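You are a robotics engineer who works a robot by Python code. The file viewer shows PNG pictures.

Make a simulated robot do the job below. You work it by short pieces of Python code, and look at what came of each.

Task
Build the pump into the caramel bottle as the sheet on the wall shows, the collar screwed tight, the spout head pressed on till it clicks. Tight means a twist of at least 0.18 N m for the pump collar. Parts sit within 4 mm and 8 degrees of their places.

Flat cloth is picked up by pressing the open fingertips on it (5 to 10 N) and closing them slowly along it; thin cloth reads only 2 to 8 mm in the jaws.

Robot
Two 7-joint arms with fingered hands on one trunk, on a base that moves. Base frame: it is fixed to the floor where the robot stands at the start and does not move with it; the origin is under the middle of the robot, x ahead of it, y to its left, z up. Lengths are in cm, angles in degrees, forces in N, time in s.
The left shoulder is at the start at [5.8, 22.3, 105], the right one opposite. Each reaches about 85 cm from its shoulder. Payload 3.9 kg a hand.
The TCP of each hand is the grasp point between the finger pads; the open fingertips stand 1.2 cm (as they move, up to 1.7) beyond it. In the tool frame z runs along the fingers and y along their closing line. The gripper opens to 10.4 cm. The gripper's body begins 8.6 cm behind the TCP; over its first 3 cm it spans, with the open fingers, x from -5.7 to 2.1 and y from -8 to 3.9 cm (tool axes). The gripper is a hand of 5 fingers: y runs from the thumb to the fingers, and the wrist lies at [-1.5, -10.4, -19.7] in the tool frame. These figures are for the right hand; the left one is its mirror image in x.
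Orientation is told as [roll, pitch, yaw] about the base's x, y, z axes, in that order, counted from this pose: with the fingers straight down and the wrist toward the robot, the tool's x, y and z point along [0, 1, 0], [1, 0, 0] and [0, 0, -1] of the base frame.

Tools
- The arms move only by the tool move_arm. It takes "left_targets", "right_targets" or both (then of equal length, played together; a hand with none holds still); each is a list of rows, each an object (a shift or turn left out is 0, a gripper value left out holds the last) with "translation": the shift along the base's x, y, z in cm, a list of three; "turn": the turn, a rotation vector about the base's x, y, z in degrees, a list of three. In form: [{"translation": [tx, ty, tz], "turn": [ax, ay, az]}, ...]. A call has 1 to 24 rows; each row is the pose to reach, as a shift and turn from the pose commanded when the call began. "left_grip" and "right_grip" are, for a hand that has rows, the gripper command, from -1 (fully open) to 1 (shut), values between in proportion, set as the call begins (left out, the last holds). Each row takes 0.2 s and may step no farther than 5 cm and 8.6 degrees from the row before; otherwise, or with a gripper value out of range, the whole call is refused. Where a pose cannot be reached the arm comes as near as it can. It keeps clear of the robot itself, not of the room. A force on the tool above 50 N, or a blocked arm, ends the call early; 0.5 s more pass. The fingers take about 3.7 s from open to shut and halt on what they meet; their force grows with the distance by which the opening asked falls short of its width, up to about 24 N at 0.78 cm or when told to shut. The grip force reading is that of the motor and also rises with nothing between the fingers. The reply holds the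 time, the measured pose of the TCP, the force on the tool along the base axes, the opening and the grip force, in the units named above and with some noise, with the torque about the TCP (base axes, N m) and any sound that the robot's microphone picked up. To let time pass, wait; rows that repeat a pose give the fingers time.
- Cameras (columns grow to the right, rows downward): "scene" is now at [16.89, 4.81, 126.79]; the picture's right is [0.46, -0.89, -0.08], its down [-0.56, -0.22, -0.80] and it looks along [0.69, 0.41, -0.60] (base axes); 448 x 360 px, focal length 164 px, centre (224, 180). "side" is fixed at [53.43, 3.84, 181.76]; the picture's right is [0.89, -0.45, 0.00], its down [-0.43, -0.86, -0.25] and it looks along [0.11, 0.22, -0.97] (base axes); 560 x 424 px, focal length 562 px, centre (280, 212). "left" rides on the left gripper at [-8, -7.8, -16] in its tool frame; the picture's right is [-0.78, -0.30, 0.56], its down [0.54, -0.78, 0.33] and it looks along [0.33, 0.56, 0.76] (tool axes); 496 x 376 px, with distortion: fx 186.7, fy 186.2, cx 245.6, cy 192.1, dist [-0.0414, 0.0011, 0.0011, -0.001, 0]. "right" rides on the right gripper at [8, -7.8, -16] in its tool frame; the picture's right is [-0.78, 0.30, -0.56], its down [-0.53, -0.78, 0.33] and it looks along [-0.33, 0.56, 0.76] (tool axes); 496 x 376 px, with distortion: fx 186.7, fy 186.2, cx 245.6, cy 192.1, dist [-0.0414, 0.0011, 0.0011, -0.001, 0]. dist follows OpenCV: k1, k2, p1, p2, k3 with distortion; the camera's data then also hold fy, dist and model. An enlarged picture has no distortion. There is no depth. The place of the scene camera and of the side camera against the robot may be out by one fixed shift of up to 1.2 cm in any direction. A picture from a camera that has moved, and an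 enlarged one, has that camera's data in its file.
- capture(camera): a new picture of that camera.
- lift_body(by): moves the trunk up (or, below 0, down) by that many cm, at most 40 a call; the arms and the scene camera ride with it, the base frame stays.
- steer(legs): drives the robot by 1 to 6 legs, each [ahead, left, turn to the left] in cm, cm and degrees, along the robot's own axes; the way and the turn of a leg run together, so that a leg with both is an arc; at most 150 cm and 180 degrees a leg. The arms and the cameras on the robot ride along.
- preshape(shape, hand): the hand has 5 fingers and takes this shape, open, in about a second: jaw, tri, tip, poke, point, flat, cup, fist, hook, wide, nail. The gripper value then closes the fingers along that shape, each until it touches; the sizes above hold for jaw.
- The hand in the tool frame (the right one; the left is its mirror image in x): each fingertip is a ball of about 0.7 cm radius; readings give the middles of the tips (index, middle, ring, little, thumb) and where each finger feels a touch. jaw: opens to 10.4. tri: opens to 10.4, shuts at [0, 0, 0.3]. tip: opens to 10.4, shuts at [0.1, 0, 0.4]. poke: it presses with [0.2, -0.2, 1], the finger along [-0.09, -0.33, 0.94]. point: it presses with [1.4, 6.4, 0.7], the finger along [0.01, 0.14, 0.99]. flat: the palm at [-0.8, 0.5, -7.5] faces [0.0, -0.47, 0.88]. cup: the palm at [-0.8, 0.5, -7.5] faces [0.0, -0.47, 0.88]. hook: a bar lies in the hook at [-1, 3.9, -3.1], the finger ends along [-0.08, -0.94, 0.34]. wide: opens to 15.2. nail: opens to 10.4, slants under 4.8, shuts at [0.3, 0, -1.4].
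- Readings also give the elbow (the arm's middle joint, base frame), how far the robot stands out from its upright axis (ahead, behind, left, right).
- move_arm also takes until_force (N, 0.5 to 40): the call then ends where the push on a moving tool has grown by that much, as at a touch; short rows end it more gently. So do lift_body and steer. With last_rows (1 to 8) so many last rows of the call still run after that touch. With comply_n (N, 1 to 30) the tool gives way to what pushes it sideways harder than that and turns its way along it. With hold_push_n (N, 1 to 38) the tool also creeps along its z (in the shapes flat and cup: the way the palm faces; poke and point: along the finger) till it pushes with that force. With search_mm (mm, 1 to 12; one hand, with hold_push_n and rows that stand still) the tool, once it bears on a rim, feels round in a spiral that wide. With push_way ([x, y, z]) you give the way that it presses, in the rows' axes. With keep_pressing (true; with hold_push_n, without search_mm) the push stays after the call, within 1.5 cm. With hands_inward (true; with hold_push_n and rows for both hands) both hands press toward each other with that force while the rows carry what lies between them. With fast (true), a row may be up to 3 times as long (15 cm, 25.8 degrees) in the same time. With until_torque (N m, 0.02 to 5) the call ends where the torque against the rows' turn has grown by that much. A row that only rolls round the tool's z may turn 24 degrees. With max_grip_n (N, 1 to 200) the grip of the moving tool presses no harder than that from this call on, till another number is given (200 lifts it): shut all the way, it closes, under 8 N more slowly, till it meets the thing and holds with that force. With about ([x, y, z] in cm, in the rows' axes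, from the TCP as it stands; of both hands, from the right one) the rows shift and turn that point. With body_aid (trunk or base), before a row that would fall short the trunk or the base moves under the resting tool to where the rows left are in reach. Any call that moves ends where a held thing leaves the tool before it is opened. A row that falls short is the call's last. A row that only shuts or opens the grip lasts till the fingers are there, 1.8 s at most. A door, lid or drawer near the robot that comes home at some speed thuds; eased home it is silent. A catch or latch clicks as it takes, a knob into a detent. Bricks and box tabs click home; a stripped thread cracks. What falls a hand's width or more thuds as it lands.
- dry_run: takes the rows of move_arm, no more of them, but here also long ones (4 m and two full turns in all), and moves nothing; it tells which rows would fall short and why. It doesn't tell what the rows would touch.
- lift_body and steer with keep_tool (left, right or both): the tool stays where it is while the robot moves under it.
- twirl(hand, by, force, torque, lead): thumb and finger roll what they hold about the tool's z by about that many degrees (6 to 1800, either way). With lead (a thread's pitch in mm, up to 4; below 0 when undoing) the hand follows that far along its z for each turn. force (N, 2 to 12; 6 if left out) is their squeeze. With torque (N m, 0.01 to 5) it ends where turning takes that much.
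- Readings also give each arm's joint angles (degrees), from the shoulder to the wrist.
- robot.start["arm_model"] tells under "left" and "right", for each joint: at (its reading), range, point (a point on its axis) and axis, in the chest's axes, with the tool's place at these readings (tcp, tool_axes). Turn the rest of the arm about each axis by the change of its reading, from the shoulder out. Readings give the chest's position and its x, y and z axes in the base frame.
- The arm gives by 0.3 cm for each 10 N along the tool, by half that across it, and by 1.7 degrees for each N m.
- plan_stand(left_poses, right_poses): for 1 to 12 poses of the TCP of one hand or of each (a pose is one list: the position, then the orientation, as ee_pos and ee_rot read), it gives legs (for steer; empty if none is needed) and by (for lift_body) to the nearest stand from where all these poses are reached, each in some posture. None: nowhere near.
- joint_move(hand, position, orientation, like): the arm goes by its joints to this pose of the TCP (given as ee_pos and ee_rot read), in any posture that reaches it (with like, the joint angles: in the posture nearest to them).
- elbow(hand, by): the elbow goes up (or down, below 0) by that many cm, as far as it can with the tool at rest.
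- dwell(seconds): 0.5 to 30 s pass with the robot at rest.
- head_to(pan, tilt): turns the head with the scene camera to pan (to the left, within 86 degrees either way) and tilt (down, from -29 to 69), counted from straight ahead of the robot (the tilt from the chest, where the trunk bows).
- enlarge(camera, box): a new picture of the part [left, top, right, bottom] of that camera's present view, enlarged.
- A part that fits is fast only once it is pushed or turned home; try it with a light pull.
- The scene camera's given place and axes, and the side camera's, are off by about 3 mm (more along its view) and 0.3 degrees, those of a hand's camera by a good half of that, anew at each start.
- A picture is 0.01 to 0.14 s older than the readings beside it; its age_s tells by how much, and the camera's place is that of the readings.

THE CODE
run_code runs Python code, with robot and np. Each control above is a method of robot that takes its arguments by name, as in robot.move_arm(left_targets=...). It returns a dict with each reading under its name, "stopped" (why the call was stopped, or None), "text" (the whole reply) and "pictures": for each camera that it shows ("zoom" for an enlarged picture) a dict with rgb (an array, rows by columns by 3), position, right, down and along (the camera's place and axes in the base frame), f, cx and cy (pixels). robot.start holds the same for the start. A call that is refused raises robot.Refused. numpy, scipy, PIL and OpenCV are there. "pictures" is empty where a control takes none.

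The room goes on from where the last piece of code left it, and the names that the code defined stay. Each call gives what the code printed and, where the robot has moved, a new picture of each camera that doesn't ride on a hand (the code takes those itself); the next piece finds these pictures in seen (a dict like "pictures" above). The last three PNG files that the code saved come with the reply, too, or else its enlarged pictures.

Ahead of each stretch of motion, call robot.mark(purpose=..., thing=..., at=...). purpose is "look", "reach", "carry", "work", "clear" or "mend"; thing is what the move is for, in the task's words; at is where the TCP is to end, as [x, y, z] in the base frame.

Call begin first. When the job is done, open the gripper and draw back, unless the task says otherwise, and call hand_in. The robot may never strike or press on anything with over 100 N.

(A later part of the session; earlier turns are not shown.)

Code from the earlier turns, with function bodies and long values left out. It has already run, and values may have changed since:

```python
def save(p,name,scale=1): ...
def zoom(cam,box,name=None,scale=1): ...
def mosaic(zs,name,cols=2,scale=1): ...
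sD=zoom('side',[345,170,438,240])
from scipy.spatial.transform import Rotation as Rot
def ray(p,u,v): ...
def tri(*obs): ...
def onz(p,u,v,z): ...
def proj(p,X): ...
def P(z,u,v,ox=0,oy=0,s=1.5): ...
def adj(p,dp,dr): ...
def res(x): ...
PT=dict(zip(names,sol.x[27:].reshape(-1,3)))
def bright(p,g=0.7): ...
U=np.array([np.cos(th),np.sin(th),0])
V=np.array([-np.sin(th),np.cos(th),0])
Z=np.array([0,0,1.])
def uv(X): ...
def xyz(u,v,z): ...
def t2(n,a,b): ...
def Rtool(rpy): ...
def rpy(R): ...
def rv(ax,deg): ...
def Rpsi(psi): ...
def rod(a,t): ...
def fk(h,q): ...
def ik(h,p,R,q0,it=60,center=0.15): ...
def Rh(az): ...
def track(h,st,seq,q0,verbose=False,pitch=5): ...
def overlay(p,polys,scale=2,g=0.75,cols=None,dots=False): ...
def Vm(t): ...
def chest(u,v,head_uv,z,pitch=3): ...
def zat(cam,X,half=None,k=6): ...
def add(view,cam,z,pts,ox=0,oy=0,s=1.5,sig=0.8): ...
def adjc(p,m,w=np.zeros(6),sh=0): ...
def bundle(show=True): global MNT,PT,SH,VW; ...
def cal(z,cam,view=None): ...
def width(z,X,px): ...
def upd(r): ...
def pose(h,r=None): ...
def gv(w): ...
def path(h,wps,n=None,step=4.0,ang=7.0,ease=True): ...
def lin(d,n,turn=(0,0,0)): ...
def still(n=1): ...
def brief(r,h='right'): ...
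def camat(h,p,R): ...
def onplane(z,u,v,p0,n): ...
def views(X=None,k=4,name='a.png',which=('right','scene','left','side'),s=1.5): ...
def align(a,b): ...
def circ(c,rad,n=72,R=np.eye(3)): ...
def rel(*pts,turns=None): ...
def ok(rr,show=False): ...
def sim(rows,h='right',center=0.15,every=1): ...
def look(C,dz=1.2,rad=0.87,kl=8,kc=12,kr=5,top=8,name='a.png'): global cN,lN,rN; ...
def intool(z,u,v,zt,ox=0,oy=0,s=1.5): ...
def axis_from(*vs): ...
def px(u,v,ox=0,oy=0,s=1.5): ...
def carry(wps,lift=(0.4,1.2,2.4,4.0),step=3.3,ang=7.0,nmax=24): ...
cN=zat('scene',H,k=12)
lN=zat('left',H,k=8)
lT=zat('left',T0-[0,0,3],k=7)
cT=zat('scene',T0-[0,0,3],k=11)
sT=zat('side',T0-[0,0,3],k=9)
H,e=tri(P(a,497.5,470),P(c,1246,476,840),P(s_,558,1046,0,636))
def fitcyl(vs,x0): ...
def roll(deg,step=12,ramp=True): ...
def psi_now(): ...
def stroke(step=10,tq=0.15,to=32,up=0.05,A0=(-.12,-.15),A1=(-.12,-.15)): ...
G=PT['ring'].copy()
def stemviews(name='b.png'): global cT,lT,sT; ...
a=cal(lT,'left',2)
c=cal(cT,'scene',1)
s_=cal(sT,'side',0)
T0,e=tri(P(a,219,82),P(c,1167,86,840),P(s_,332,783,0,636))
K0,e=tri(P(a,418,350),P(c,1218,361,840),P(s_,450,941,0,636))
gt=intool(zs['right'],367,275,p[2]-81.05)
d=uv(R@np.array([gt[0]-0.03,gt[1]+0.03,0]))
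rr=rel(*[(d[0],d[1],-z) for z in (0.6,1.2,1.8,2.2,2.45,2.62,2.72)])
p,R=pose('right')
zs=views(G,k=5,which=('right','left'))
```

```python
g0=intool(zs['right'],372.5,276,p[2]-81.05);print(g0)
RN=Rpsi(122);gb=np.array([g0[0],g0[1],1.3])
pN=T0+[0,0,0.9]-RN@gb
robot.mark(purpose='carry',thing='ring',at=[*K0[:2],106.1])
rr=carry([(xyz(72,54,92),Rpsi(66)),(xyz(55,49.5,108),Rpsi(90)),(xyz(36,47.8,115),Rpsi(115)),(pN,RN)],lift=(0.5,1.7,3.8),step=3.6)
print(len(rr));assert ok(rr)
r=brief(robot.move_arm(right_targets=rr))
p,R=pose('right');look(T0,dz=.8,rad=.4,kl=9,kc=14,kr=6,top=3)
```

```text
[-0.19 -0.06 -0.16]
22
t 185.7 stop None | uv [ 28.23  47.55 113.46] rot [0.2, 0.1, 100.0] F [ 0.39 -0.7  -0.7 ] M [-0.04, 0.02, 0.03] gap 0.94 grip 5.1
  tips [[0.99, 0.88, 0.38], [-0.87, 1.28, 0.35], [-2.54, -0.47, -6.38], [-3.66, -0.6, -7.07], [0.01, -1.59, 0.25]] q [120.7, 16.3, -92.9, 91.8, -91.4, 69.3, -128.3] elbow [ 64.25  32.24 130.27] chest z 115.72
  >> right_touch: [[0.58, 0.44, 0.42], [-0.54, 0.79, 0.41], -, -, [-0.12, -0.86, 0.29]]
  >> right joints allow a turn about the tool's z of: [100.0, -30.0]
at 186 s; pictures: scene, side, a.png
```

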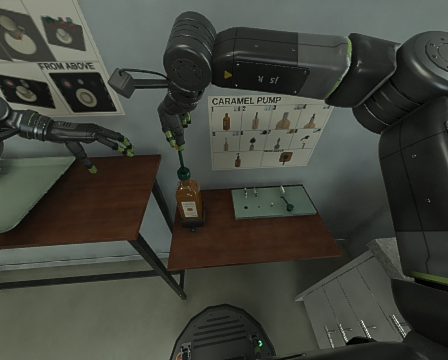

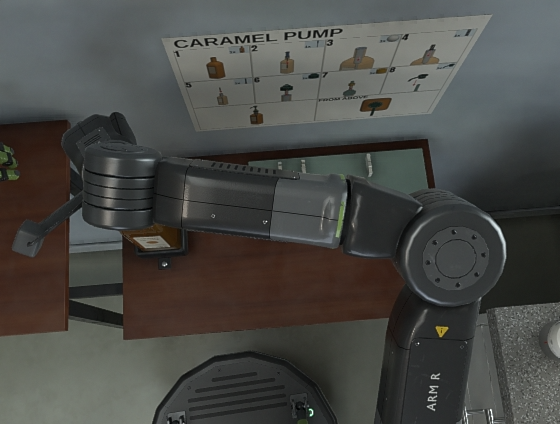

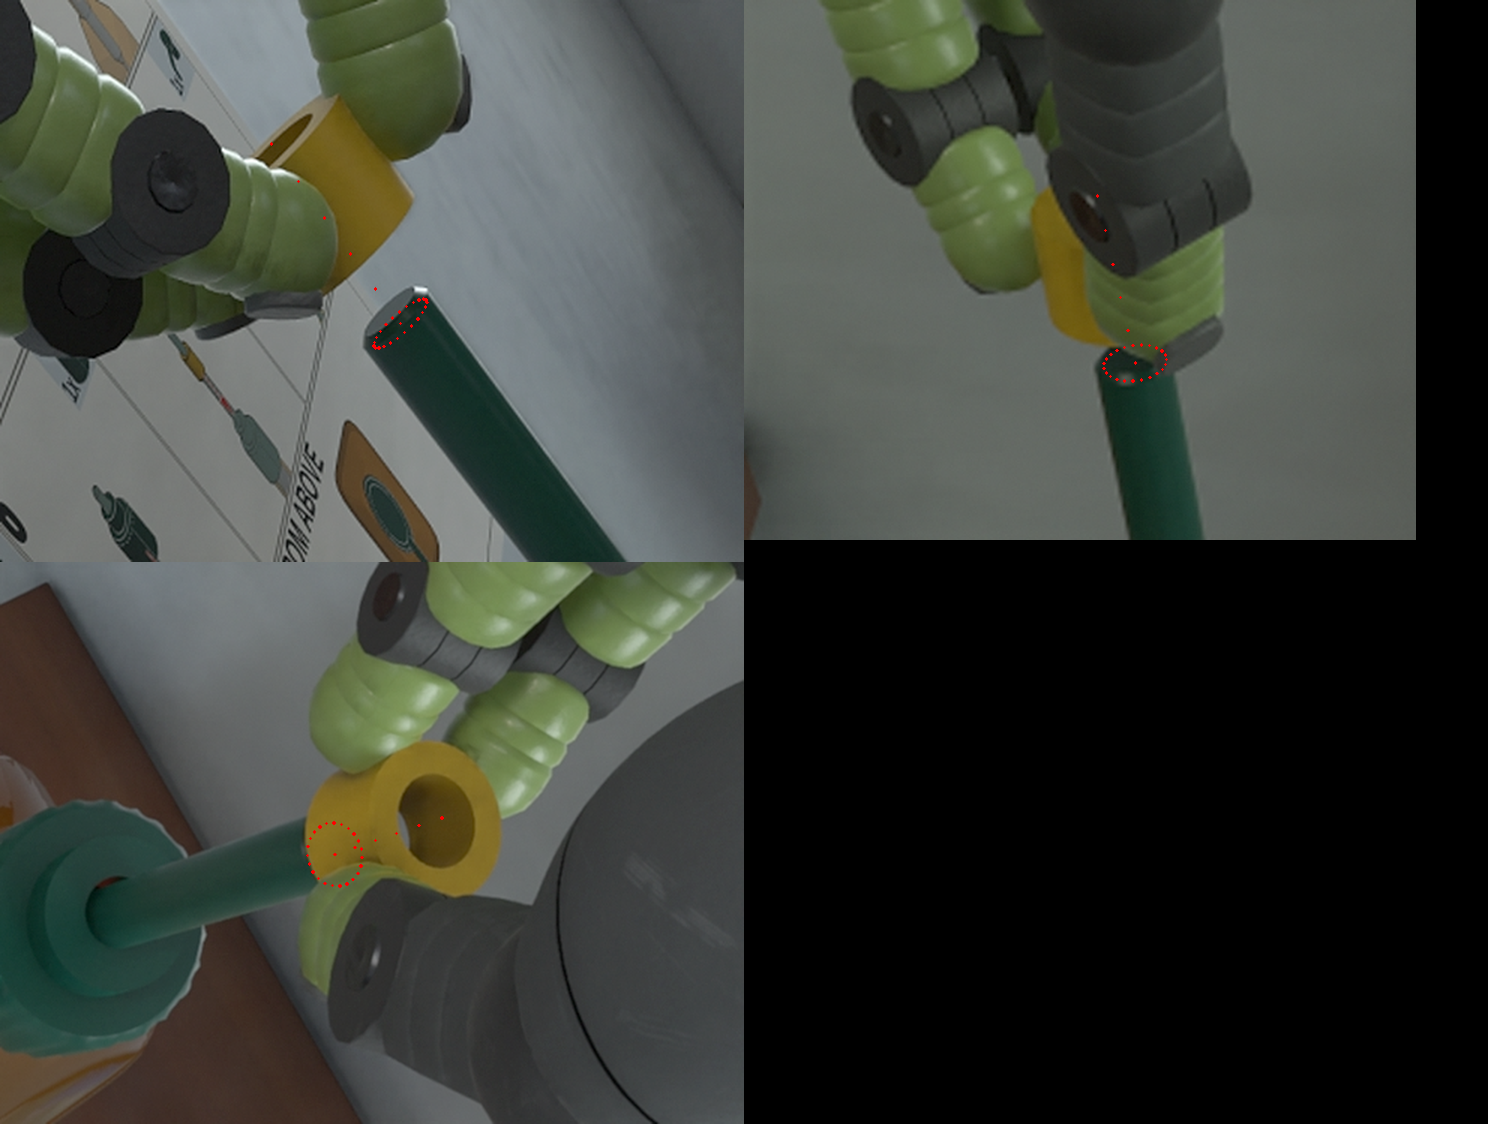

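```python
a=cal(lN,'left',2);b=cal(rN,'right');c=cal(cN,'scene',1)
def lat(z,uvp,X0):
    # signed horizontal distance of the pixel's ray from the vertical through X0 (+ to the viewer's right), and its height there
    o,d=ray(z,*uvp);n=np.cross(d,Z);n/=np.linalg.norm(n);t=((X0-o)[:2]@d[:2])/(d[:2]@d[:2])
    return round(float((o-X0)@n),3),round(float(o[2]+t*d[2]),2),uv(n)[:2]
for nm,z,pts,ox,oy in [('L ring R',a,[(338,97),(413,200)],0,0),('L hole',a,[(284,140)],0,0),('L stem R',a,[(431,295),(626,560)],0,0),('L stem L',a,[(363,343),(527,560)],0,0),
 ('S ring L',c,[(1032,215),(1049,310)],744,0),('S stem L',c,[(1096,372),(1127,538)],744,0),('S stem R',c,[(1176,372),(1203,538)],744,0),
 ('R ring up',b,[(345,772),(415,743)],0,562.5),('R ring lo',b,[(462,895)],0,562.5),('R hole',b,[(436,820.5)],0,562.5),('R stem up',b,[(303,818),(105,887)],0,562.5),('R stem lo',b,[(305,895),(125,947)],0,562.5)]:
    print(nm,[lat(z,px(*q,ox,oy),T0) for q in pts])
cs=[circ(T0+[0,0,.9],.95,40),circ(T0+[0,0,2.35],.95,40)]
mosaic([overlay(z,cs,2,dots=True) for z in(a,c,b)],'a.png',2)
```

```text
L ring R [(0.89, 113.63, array([ 0.26, -0.97])), (0.926, 112.23, array([ 0.26, -0.97]))]
L hole [(0.139, 113.69, array([ 0.28, -0.96]))]
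L stem R [(0.48, 111.27, array([ 0.27, -0.96])), (0.57, 107.07, array([ 0.27, -0.96]))]
L stem L [(-0.48, 111.39, array([ 0.3 , -0.95])), (-0.426, 107.94, array([ 0.3 , -0.95]))]
S ring L [(-0.825, 113.64, array([0.97, 0.25])), (-0.896, 112.26, array([0.97, 0.25]))]
S stem L [(-0.506, 111.22, array([0.97, 0.24])), (-0.608, 108.55, array([0.97, 0.25]))]
S stem R [(0.481, 111.01, array([0.98, 0.22])), (0.368, 108.31, array([0.98, 0.22]))]
R ring up [(-0.921, 112.19, array([ 0.99, -0.17])), (-0.92, 113.81, array([ 0.99, -0.17]))]
R ring lo [(0.897, 113.75, array([ 0.94, -0.33]))]
R hole [(0.002, 113.62, array([ 0.97, -0.25]))]
R stem up [(-0.581, 110.81, array([ 0.98, -0.2 ])), (-0.698, 104.32, array([ 0.98, -0.19]))]
R stem lo [(0.366, 110.24, array([ 0.96, -0.28])), (0.3, 104.33, array([ 0.96, -0.28]))]
at 186 s; pictures: a.png
```

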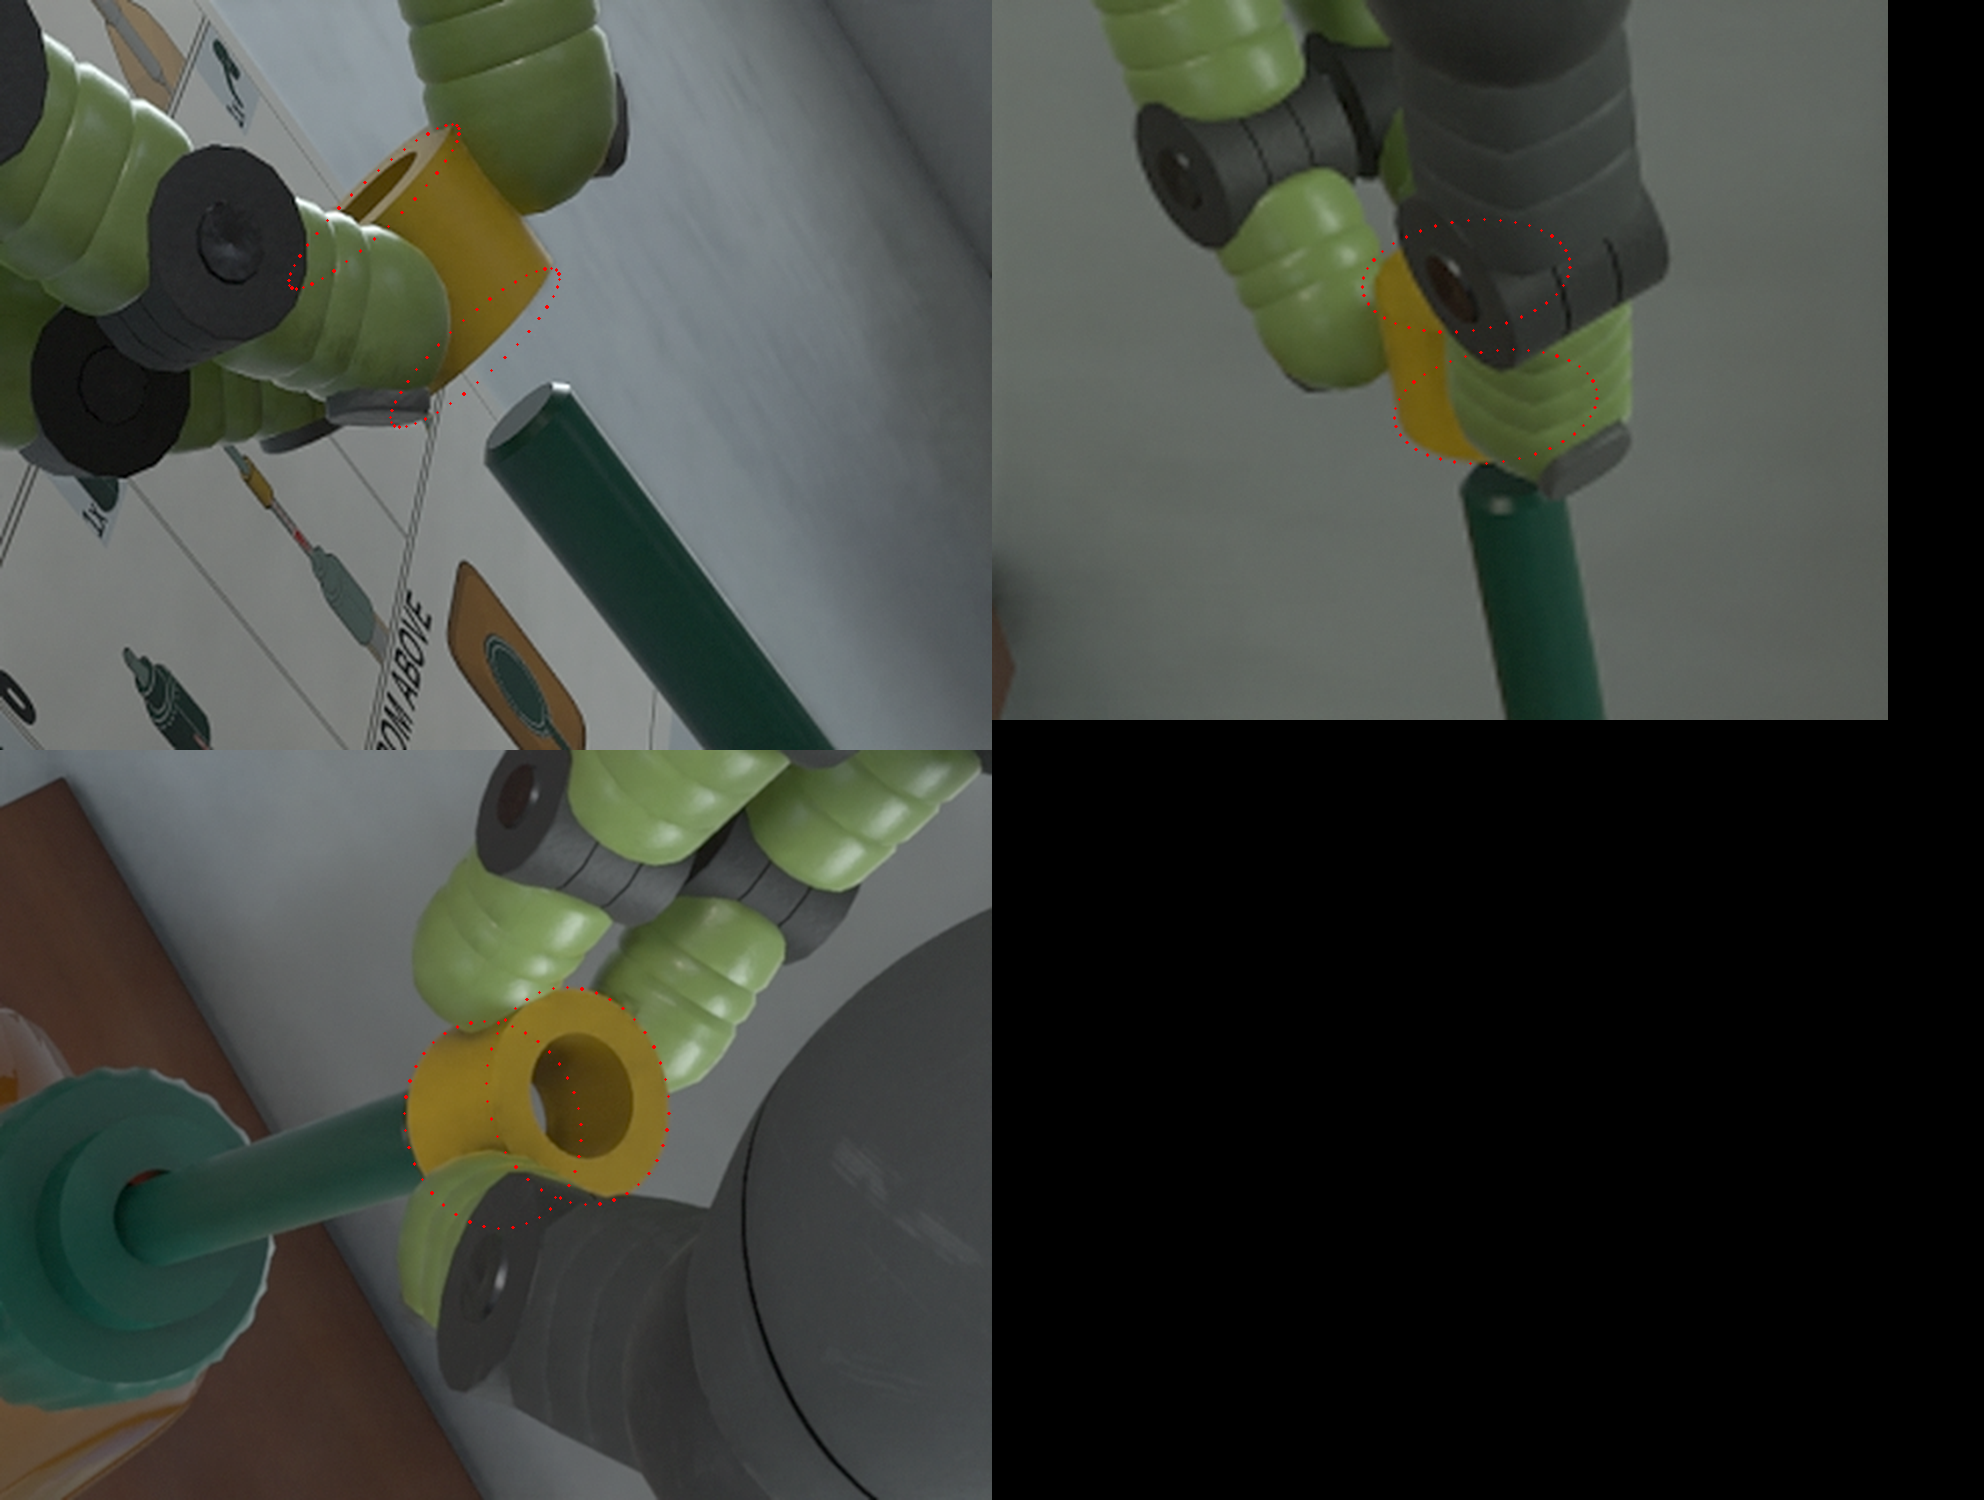

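```python
rr=rel(*[(-.05,0,-z) for z in (0.4,0.75,1.0,1.25,1.6)],(-.07,-.02,-2.1),(-.09,-.03,-2.7))
r=brief(robot.move_arm(right_targets=rr,until_force=1.5))
p,R=pose('right');look(T0,dz=-.8,rad=.4,kl=7,kc=11,kr=5,top=1)
```

```text
t 187.6 stop None | uv [ 27.95  47.44 110.82] rot [0.2, 0.2, 100.0] F [-0.31 -0.56 -1.2 ] M [0.03, -0.02, -0.03] gap 0.95 grip 5.0
  tips [[0.78, 0.95, 0.45], [-0.92, 1.22, 0.47], [-2.54, -0.47, -6.38], [-3.67, -0.6, -6.96], [0.16, -1.49, 0.31]] q [118.6, 16.7, -94.5, 94.3, -94.4, 67.4, -125.8] elbow [ 64.41  32.47 129.04] chest z 115.72
  >> right_touch: [[0.46, 0.44, 0.44], [-0.71, 0.73, 0.44], -, -, [0.03, -0.84, 0.27]]
  >> right joints allow a turn about the tool's z of: [110.0, -30.0]
at 188 s; pictures: scene, side, a.png
```

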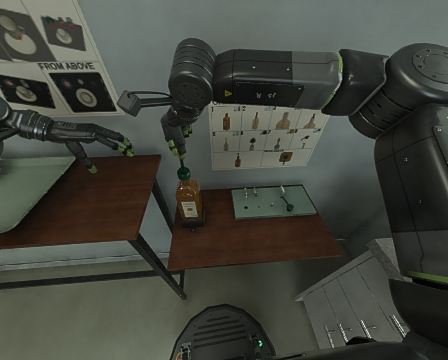

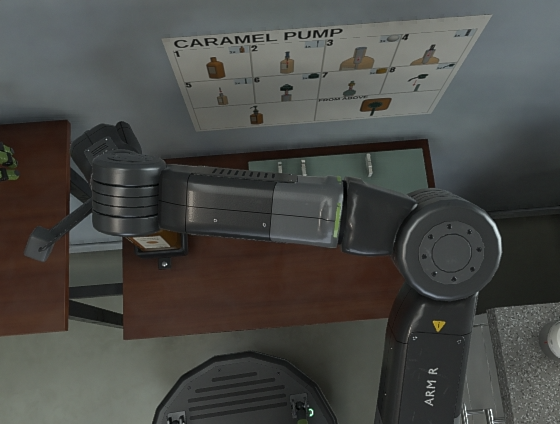

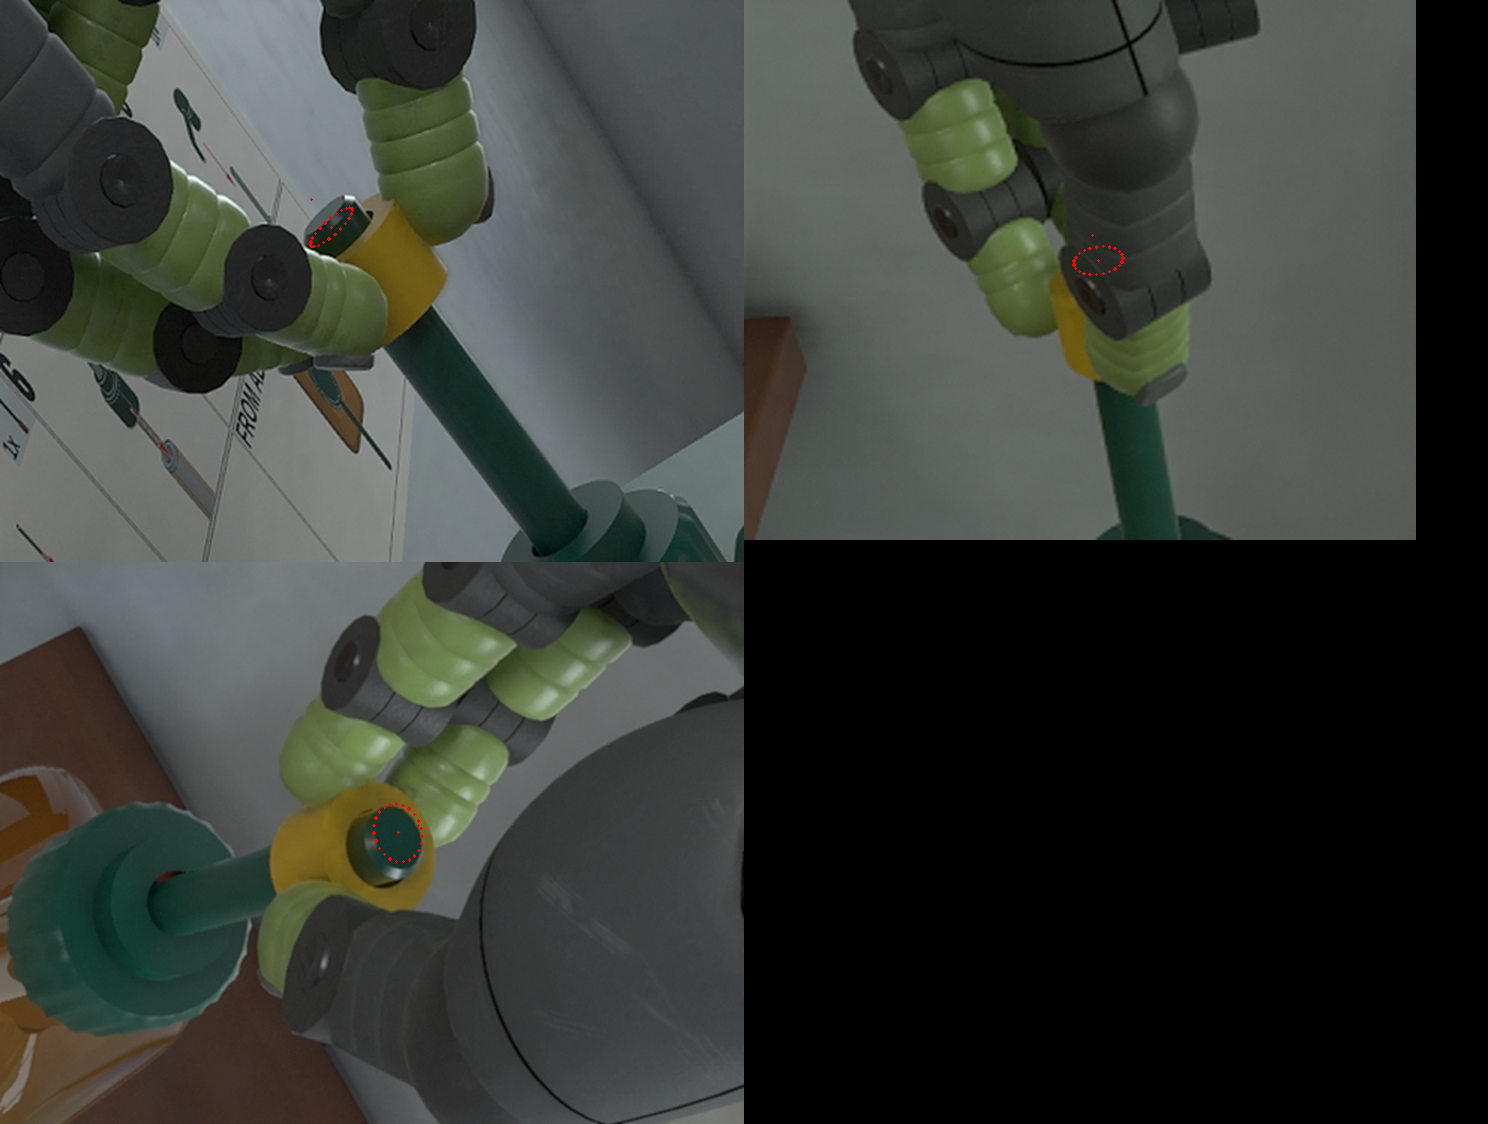

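```python
rr=rel(*[(-.1*z/4.7,-.08*z/4.7,-z) for z in (0.8,1.7,2.6,3.4,4.0,4.35,4.6,4.78)])
r=brief(robot.move_arm(right_targets=rr,until_force=2))
p,R=pose('right')
if p[2]<106.5:
    robot.mark(purpose='clear',thing='ring',at=list(p+[0,0,7.5]))
    r=brief(robot.move_arm(right_targets=still(1),right_grip=gv(4.3)))
p,R=pose('right');look(K0,dz=2,rad=.4,kl=6,kc=10,kr=4,top=1)
HD=PT['head'].copy()
cH=zat('scene',HD+V*2.5-U*.8,k=12);lH=zat('left',HD+V*2.5,k=13);sH=zat('side',HD+V*2.5,k=8)
mosaic([bright(z) for z in (lH,cH,sH)],'b.png',2,1.5)
```

```text
t 190.8 stop stopped in row 8 (right hand): the force on the tool changed by as much as was asked; the commanded pose now lies on the row's line, as far along as the tool got | uv [ 27.88  47.29 106.19] rot [0.2, 0.2, 100.0] F [-0.79 -1.51  1.3 ] M [0.03, 0.01, 0.0] gap 0.88 grip 5.6
  tips [[0.78, 0.95, 0.45], [-0.92, 1.22, 0.47], [-2.54, -0.51, -6.56], [-3.68, -0.65, -7.03], [-0.09, -1.51, 0.3]] q [115.7, 16.8, -98.4, 97.7, -99.6, 63.4, -121.3] elbow [ 64.35  33.15 127.66] chest z 115.74
  >> right_touch: [[0.46, 0.59, 0.4], [-0.69, 0.8, 0.41], -, -, [-0.11, -0.83, 0.31]]
  >> right joints allow a turn about the tool's z of: [110.0, -30.0]
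  >> stopped in row 8 (right hand): the force on the tool changed by as much as was asked; the commanded pose now lies on the row's line, as far along as the tool got
t 192.7 stop None | uv [ 27.89  47.3  106.16] rot [0.2, 0.2, 100.0] F [0.69 0.17 0.5 ] M [0.04, 0.0, -0.02] gap 4.06 grip 0.0
  tips [[0.77, 2.77, 0.44], [-0.92, 2.75, 0.47], [-2.52, -0.73, -5.58], [-3.72, -0.76, -6.16], [-0.02, -2.99, 0.36]] q [115.7, 16.8, -98.5, 97.8, -99.6, 63.4, -121.2] elbow [ 64.35  33.15 127.66] chest z 115.74
  >> right_mean force: [-0.33, -0.03, 0.34]
  >> right joints allow a turn about the tool's z of: [110.0, -30.0]
at 193 s; pictures: scene, side, a.png, b.png
```

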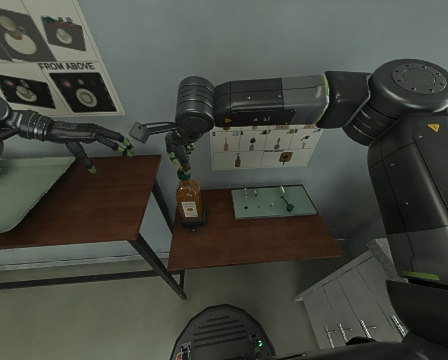

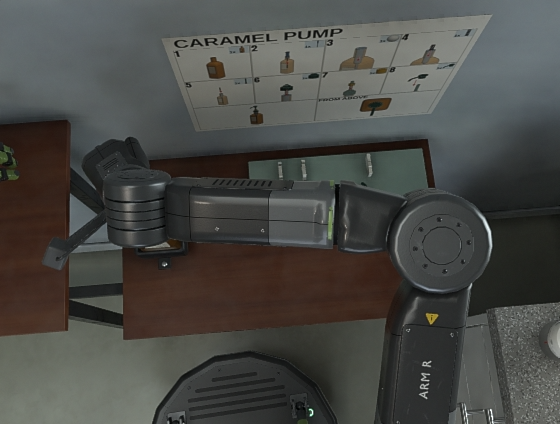

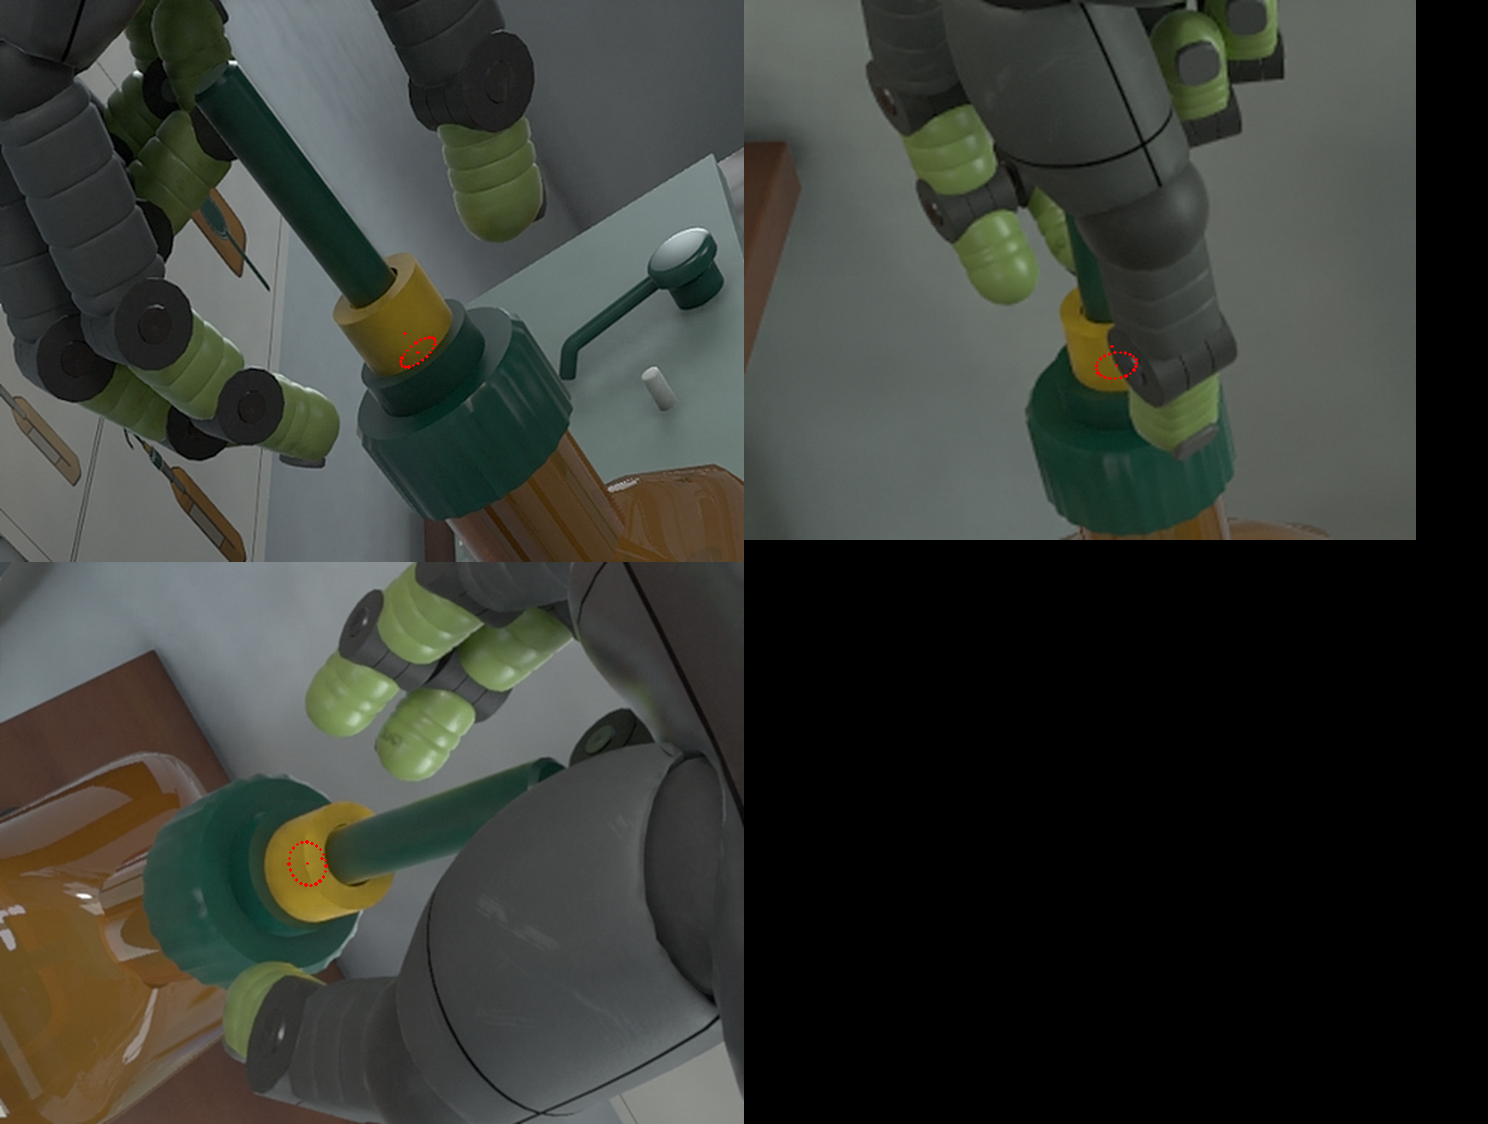

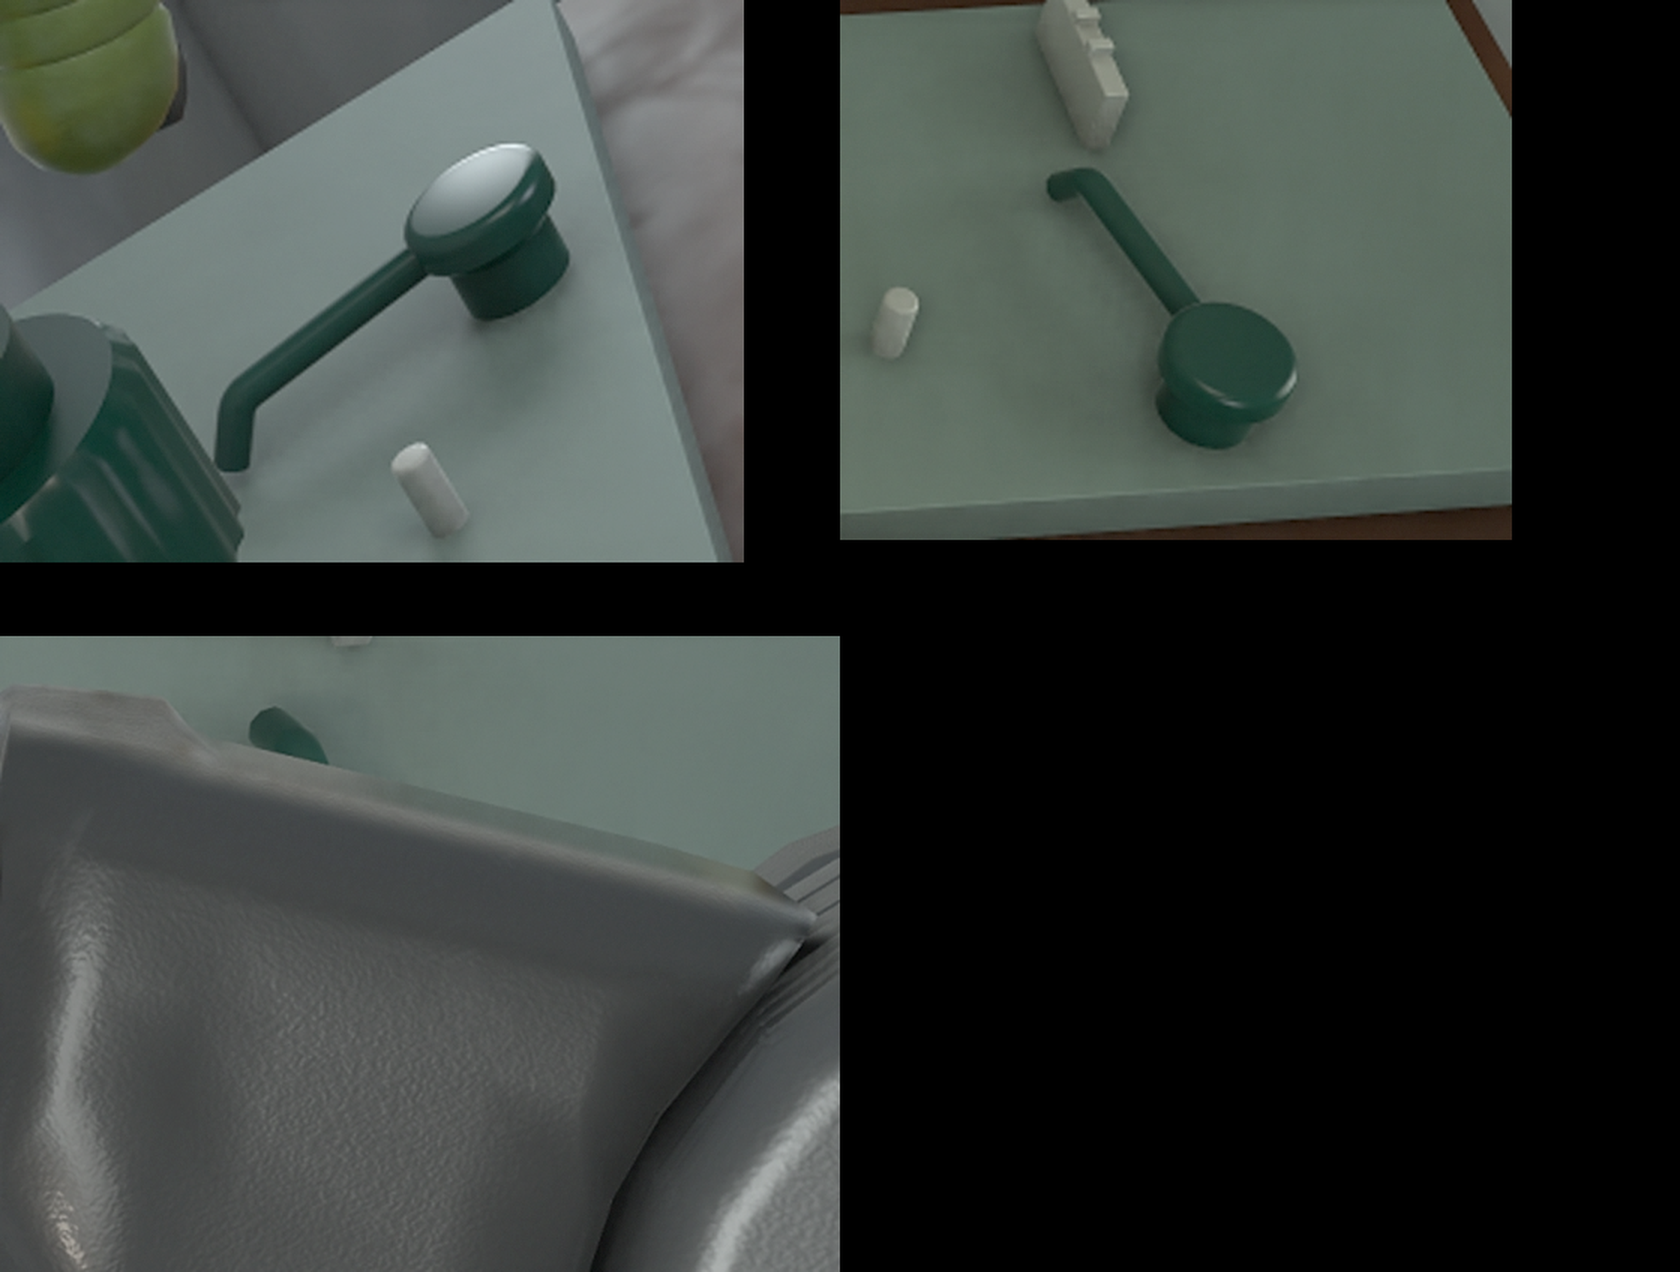

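```python
s_=cal(sD,'side',0)
hc=onz(*P(s_,1116.5,1029,840,636),81.9);hb=onz(*P(s_,1021,785,840,636),81.1);h1=onz(*P(s_,1086,965,840,636),81.2)
def az(d): d=uv(d);return np.degrees(np.arctan2(d[1],d[0]))%360
print(uv(hc),az(hb-hc),az(hb-h1))
a=cal(lH,'left',2);c=cal(cH,'scene',1)
t1,_=tri(P(a,474,192),P(c,1232,354,840));t2_,_=tri(P(a,238,398),P(c,1091,182,840));t3,_=tri(P(a,232,465),P(c,1057,189,840))
print(uv(t1),uv(t2_),uv(t3),az(t2_-t1),az(t3-t1))
RH=Rpsi(-15);pH=np.array([*HD[:2],81.78])
wps=[(p+[0,0,7.3],Rpsi(108)),(xyz(35,46.5,115),Rpsi(88)),(xyz(57,46,103),Rpsi(25)),(pH+[0,0,9],Rpsi(-12)),(pH+[0,0,2.6],RH)]
rr=path('right',wps,ang=8);print(len(rr),ok(rr));sim(rr,center=.02,every=2)
def leg(p1,R1):
    p0,Rs=pose('right');return {'translation':[float(x) for x in p1-p0],'turn':[float(x) for x in np.degrees(Rot.from_matrix(R1@Rs.T).as_rotvec())]}
ok([leg(*w) for w in wps]+[leg(pH,RH),leg(pH+[0,0,8],RH),leg(xyz(52,46,108),Rpsi(70)),leg(T0+[0,0,4],Rpsi(148)),leg(T0-[0,0,3],Rpsi(148))],True)
pv=zat('scene',xyz(57,62.7,95),k=4);save(bright(pv),'a.png',2.5)
```

```text
[67.84 47.25 81.9 ] 101.94914906961367 102.09641813699952
[67.93 47.24 81.86] [66.76 52.99 81.11] [66.47 53.75 79.93] 101.45744542346374 102.58718702403512
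21 True
[ 27.9  47.3 107.6] [ 117.   16.  -98.   96.  -99.   65. -120.] 0.0 39 elb [ 64.  33. 128.] counter 41.2
[ 27.9  47.3 113.5] [ 123.   12.  -96.   91.  -94.   75. -112.] 0.0 35 elb [ 62.  31. 132.] counter 45.1
[ 33.4  46.6 114.9] [128.  17. -98.  97. -93.  83. -99.] 0.0 32 elb [ 65.  30. 134.] counter 45.6
[ 39.3  46.2 114.3] [ 131.   22. -102.  102.  -92.   89.  -86.] 0.0 26 elb [ 68.  28. 135.] counter 45.4
[ 45.   45.9 111.7] [ 132.   26. -107.  107.  -91.   94.  -72.] 0.0 21 elb [ 70.  28. 134.] counter 44.5
[ 50.7  45.8 107.9] [ 132.   30. -114.  111.  -91.   96.  -59.] 0.0 19 elb [ 72.  27. 133.] counter 43.0
[ 56.   45.9 103.8] [ 130.   34. -121.  111.  -92.   98.  -47.] 0.0 17 elb [ 74.  27. 132.] counter 40.9
[ 61.1  46.4 100. ] [ 126.   37. -125.  108.  -92.   99.  -38.] 0.0 16 elb [ 76.  28. 129.] counter 38.4
[66.  47.  95.4] [ 120.   40. -128.  101.  -92.   99.  -30.] 0.0 16 elb [ 77.  28. 126.] counter 35.0
[67.8 47.2 88. ] [ 109.   40. -128.   94.  -94.   96.  -22.] 0.0 19 elb [ 77.  30. 121.] counter 30.5
[67.8 47.2 84.4] [ 103.   40. -126.   92.  -96.   95.  -21.] 0.0 20 elb [ 77.  30. 119.] counter 28.0
every row is in reach
right fingertips at the last pose, as now bent (base frame): [[41.6, 35.4, 107.9], [43.0, 36.4, 107.9], [46.3, 34.5, 113.9], [47.3, 35.1, 114.5], [45.7, 31.2, 107.8]]
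at 193 s; pictures: scene, side, a.png
```

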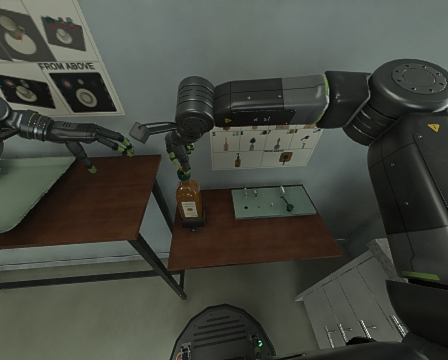

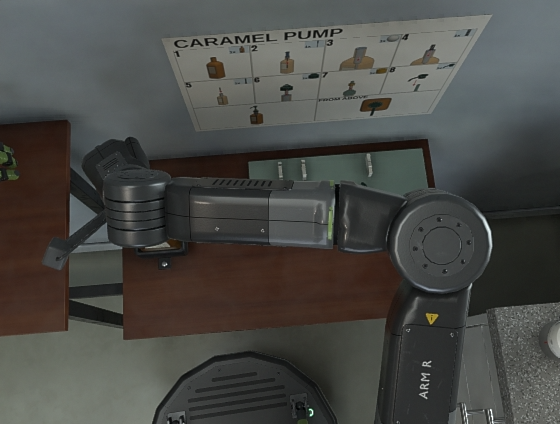

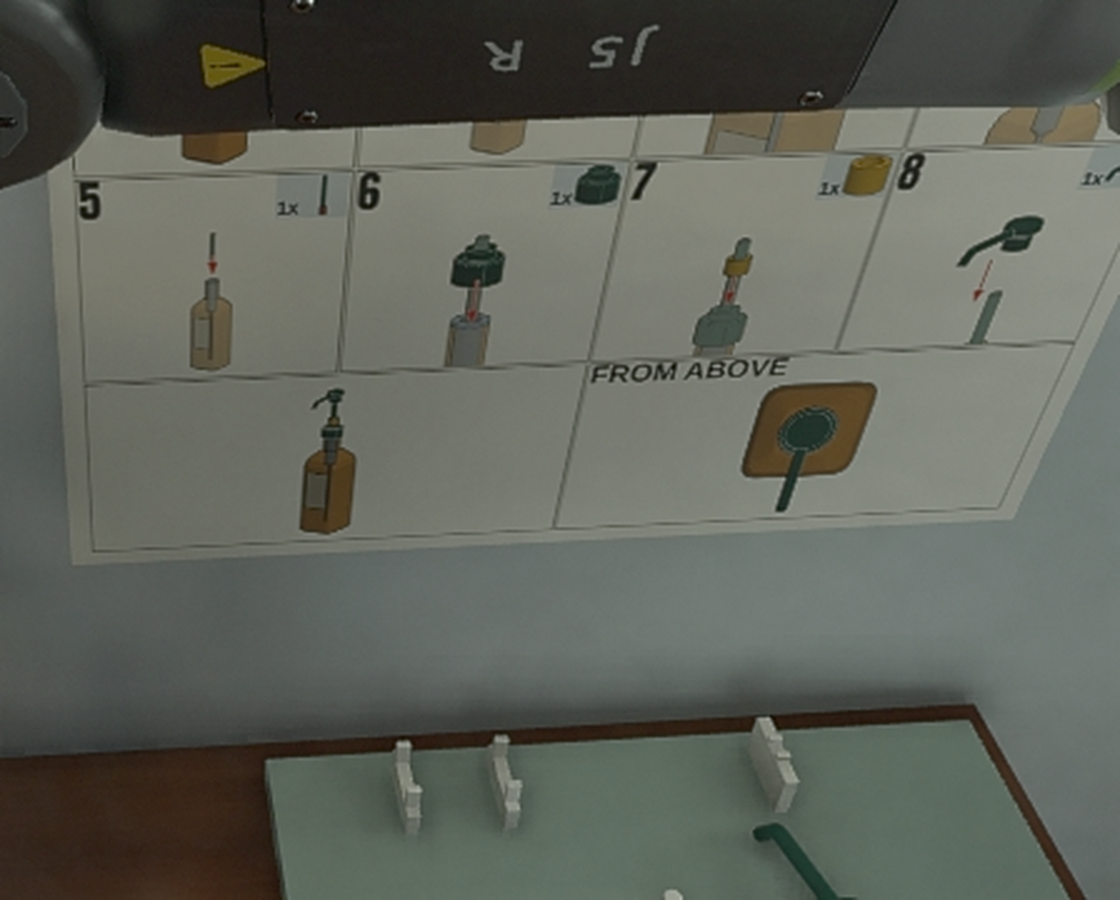

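```python
for pp in (150,153,156):
    print(pp,ok([leg(*w) for w in wps]+[leg(pH,RH),leg(pH+[0,0,8],RH),leg(xyz(52,46,108),Rpsi(70)),leg(T0+[0,0,4],Rpsi(pp)),leg(T0-[0,0,3],Rpsi(pp))]))
RH=Rpsi(-18)
wps=[(p+[0,0,7.3],Rpsi(108)),(xyz(35,46.5,115),Rpsi(88)),(xyz(57,45.5,103),Rpsi(25)),(pH+[0,0,9]-V*.3,Rpsi(-14)),(pH+[0,0,2.6],RH)]
rr=path('right',wps,ang=7.8);assert len(rr)<=24 and ok(rr)
robot.mark(purpose='reach',thing='spout head',at=list(pH))
r=brief(robot.move_arm(right_targets=rr,right_grip=gv(4.4)))
p,R=pose('right');zs=views(HD,k=3,which=('right','scene'))
stemviews()
sL=zat('side',xyz(28,44,88),k=6);cL=zat('scene',xyz(28,44,88),k=7);mosaic([bright(sL),bright(cL)],'c.png',2,1.5)
```

```text
150 True
153 True
right hand would fall short: row 9 (row 9: joint 7 at its end (1 is at the shoulder); short by 0.3 cm and 1.0 degrees; another posture of the arm reaches the last pose; with body_aid the robot looks for a place from which the rows are in reach)
right fingertips at the last pose, as now bent (base frame): [[41.4, 35.1, 107.9], [42.6, 36.3, 107.9], [46.2, 34.9, 113.9], [47.1, 35.6, 114.5], [46.0, 31.5, 107.8]]
156 False
t 198.0 stop None | uv [67.69 47.45 84.52] rot [-0.1, -0.4, -39.9] F [-0.04  0.09  0.2 ] M [-0.02, 0.01, -0.01] gap 4.1 grip 0.1
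  tips [[0.73, 2.89, 0.41], [-0.92, 2.75, 0.47], [-2.53, -0.7, -5.53], [-3.65, -0.89, -6.2], [-0.02, -2.99, 0.36]] q [103.4, 38.4, -126.9, 90.4, -93.9, 95.1, -18.7] elbow [ 76.34  31.06 118.84] chest z 115.57
  >> right joints allow a turn about the tool's z of: [210.0, -130.0]
at 198 s; pictures: scene, side, a.png, b.png, c.png
```

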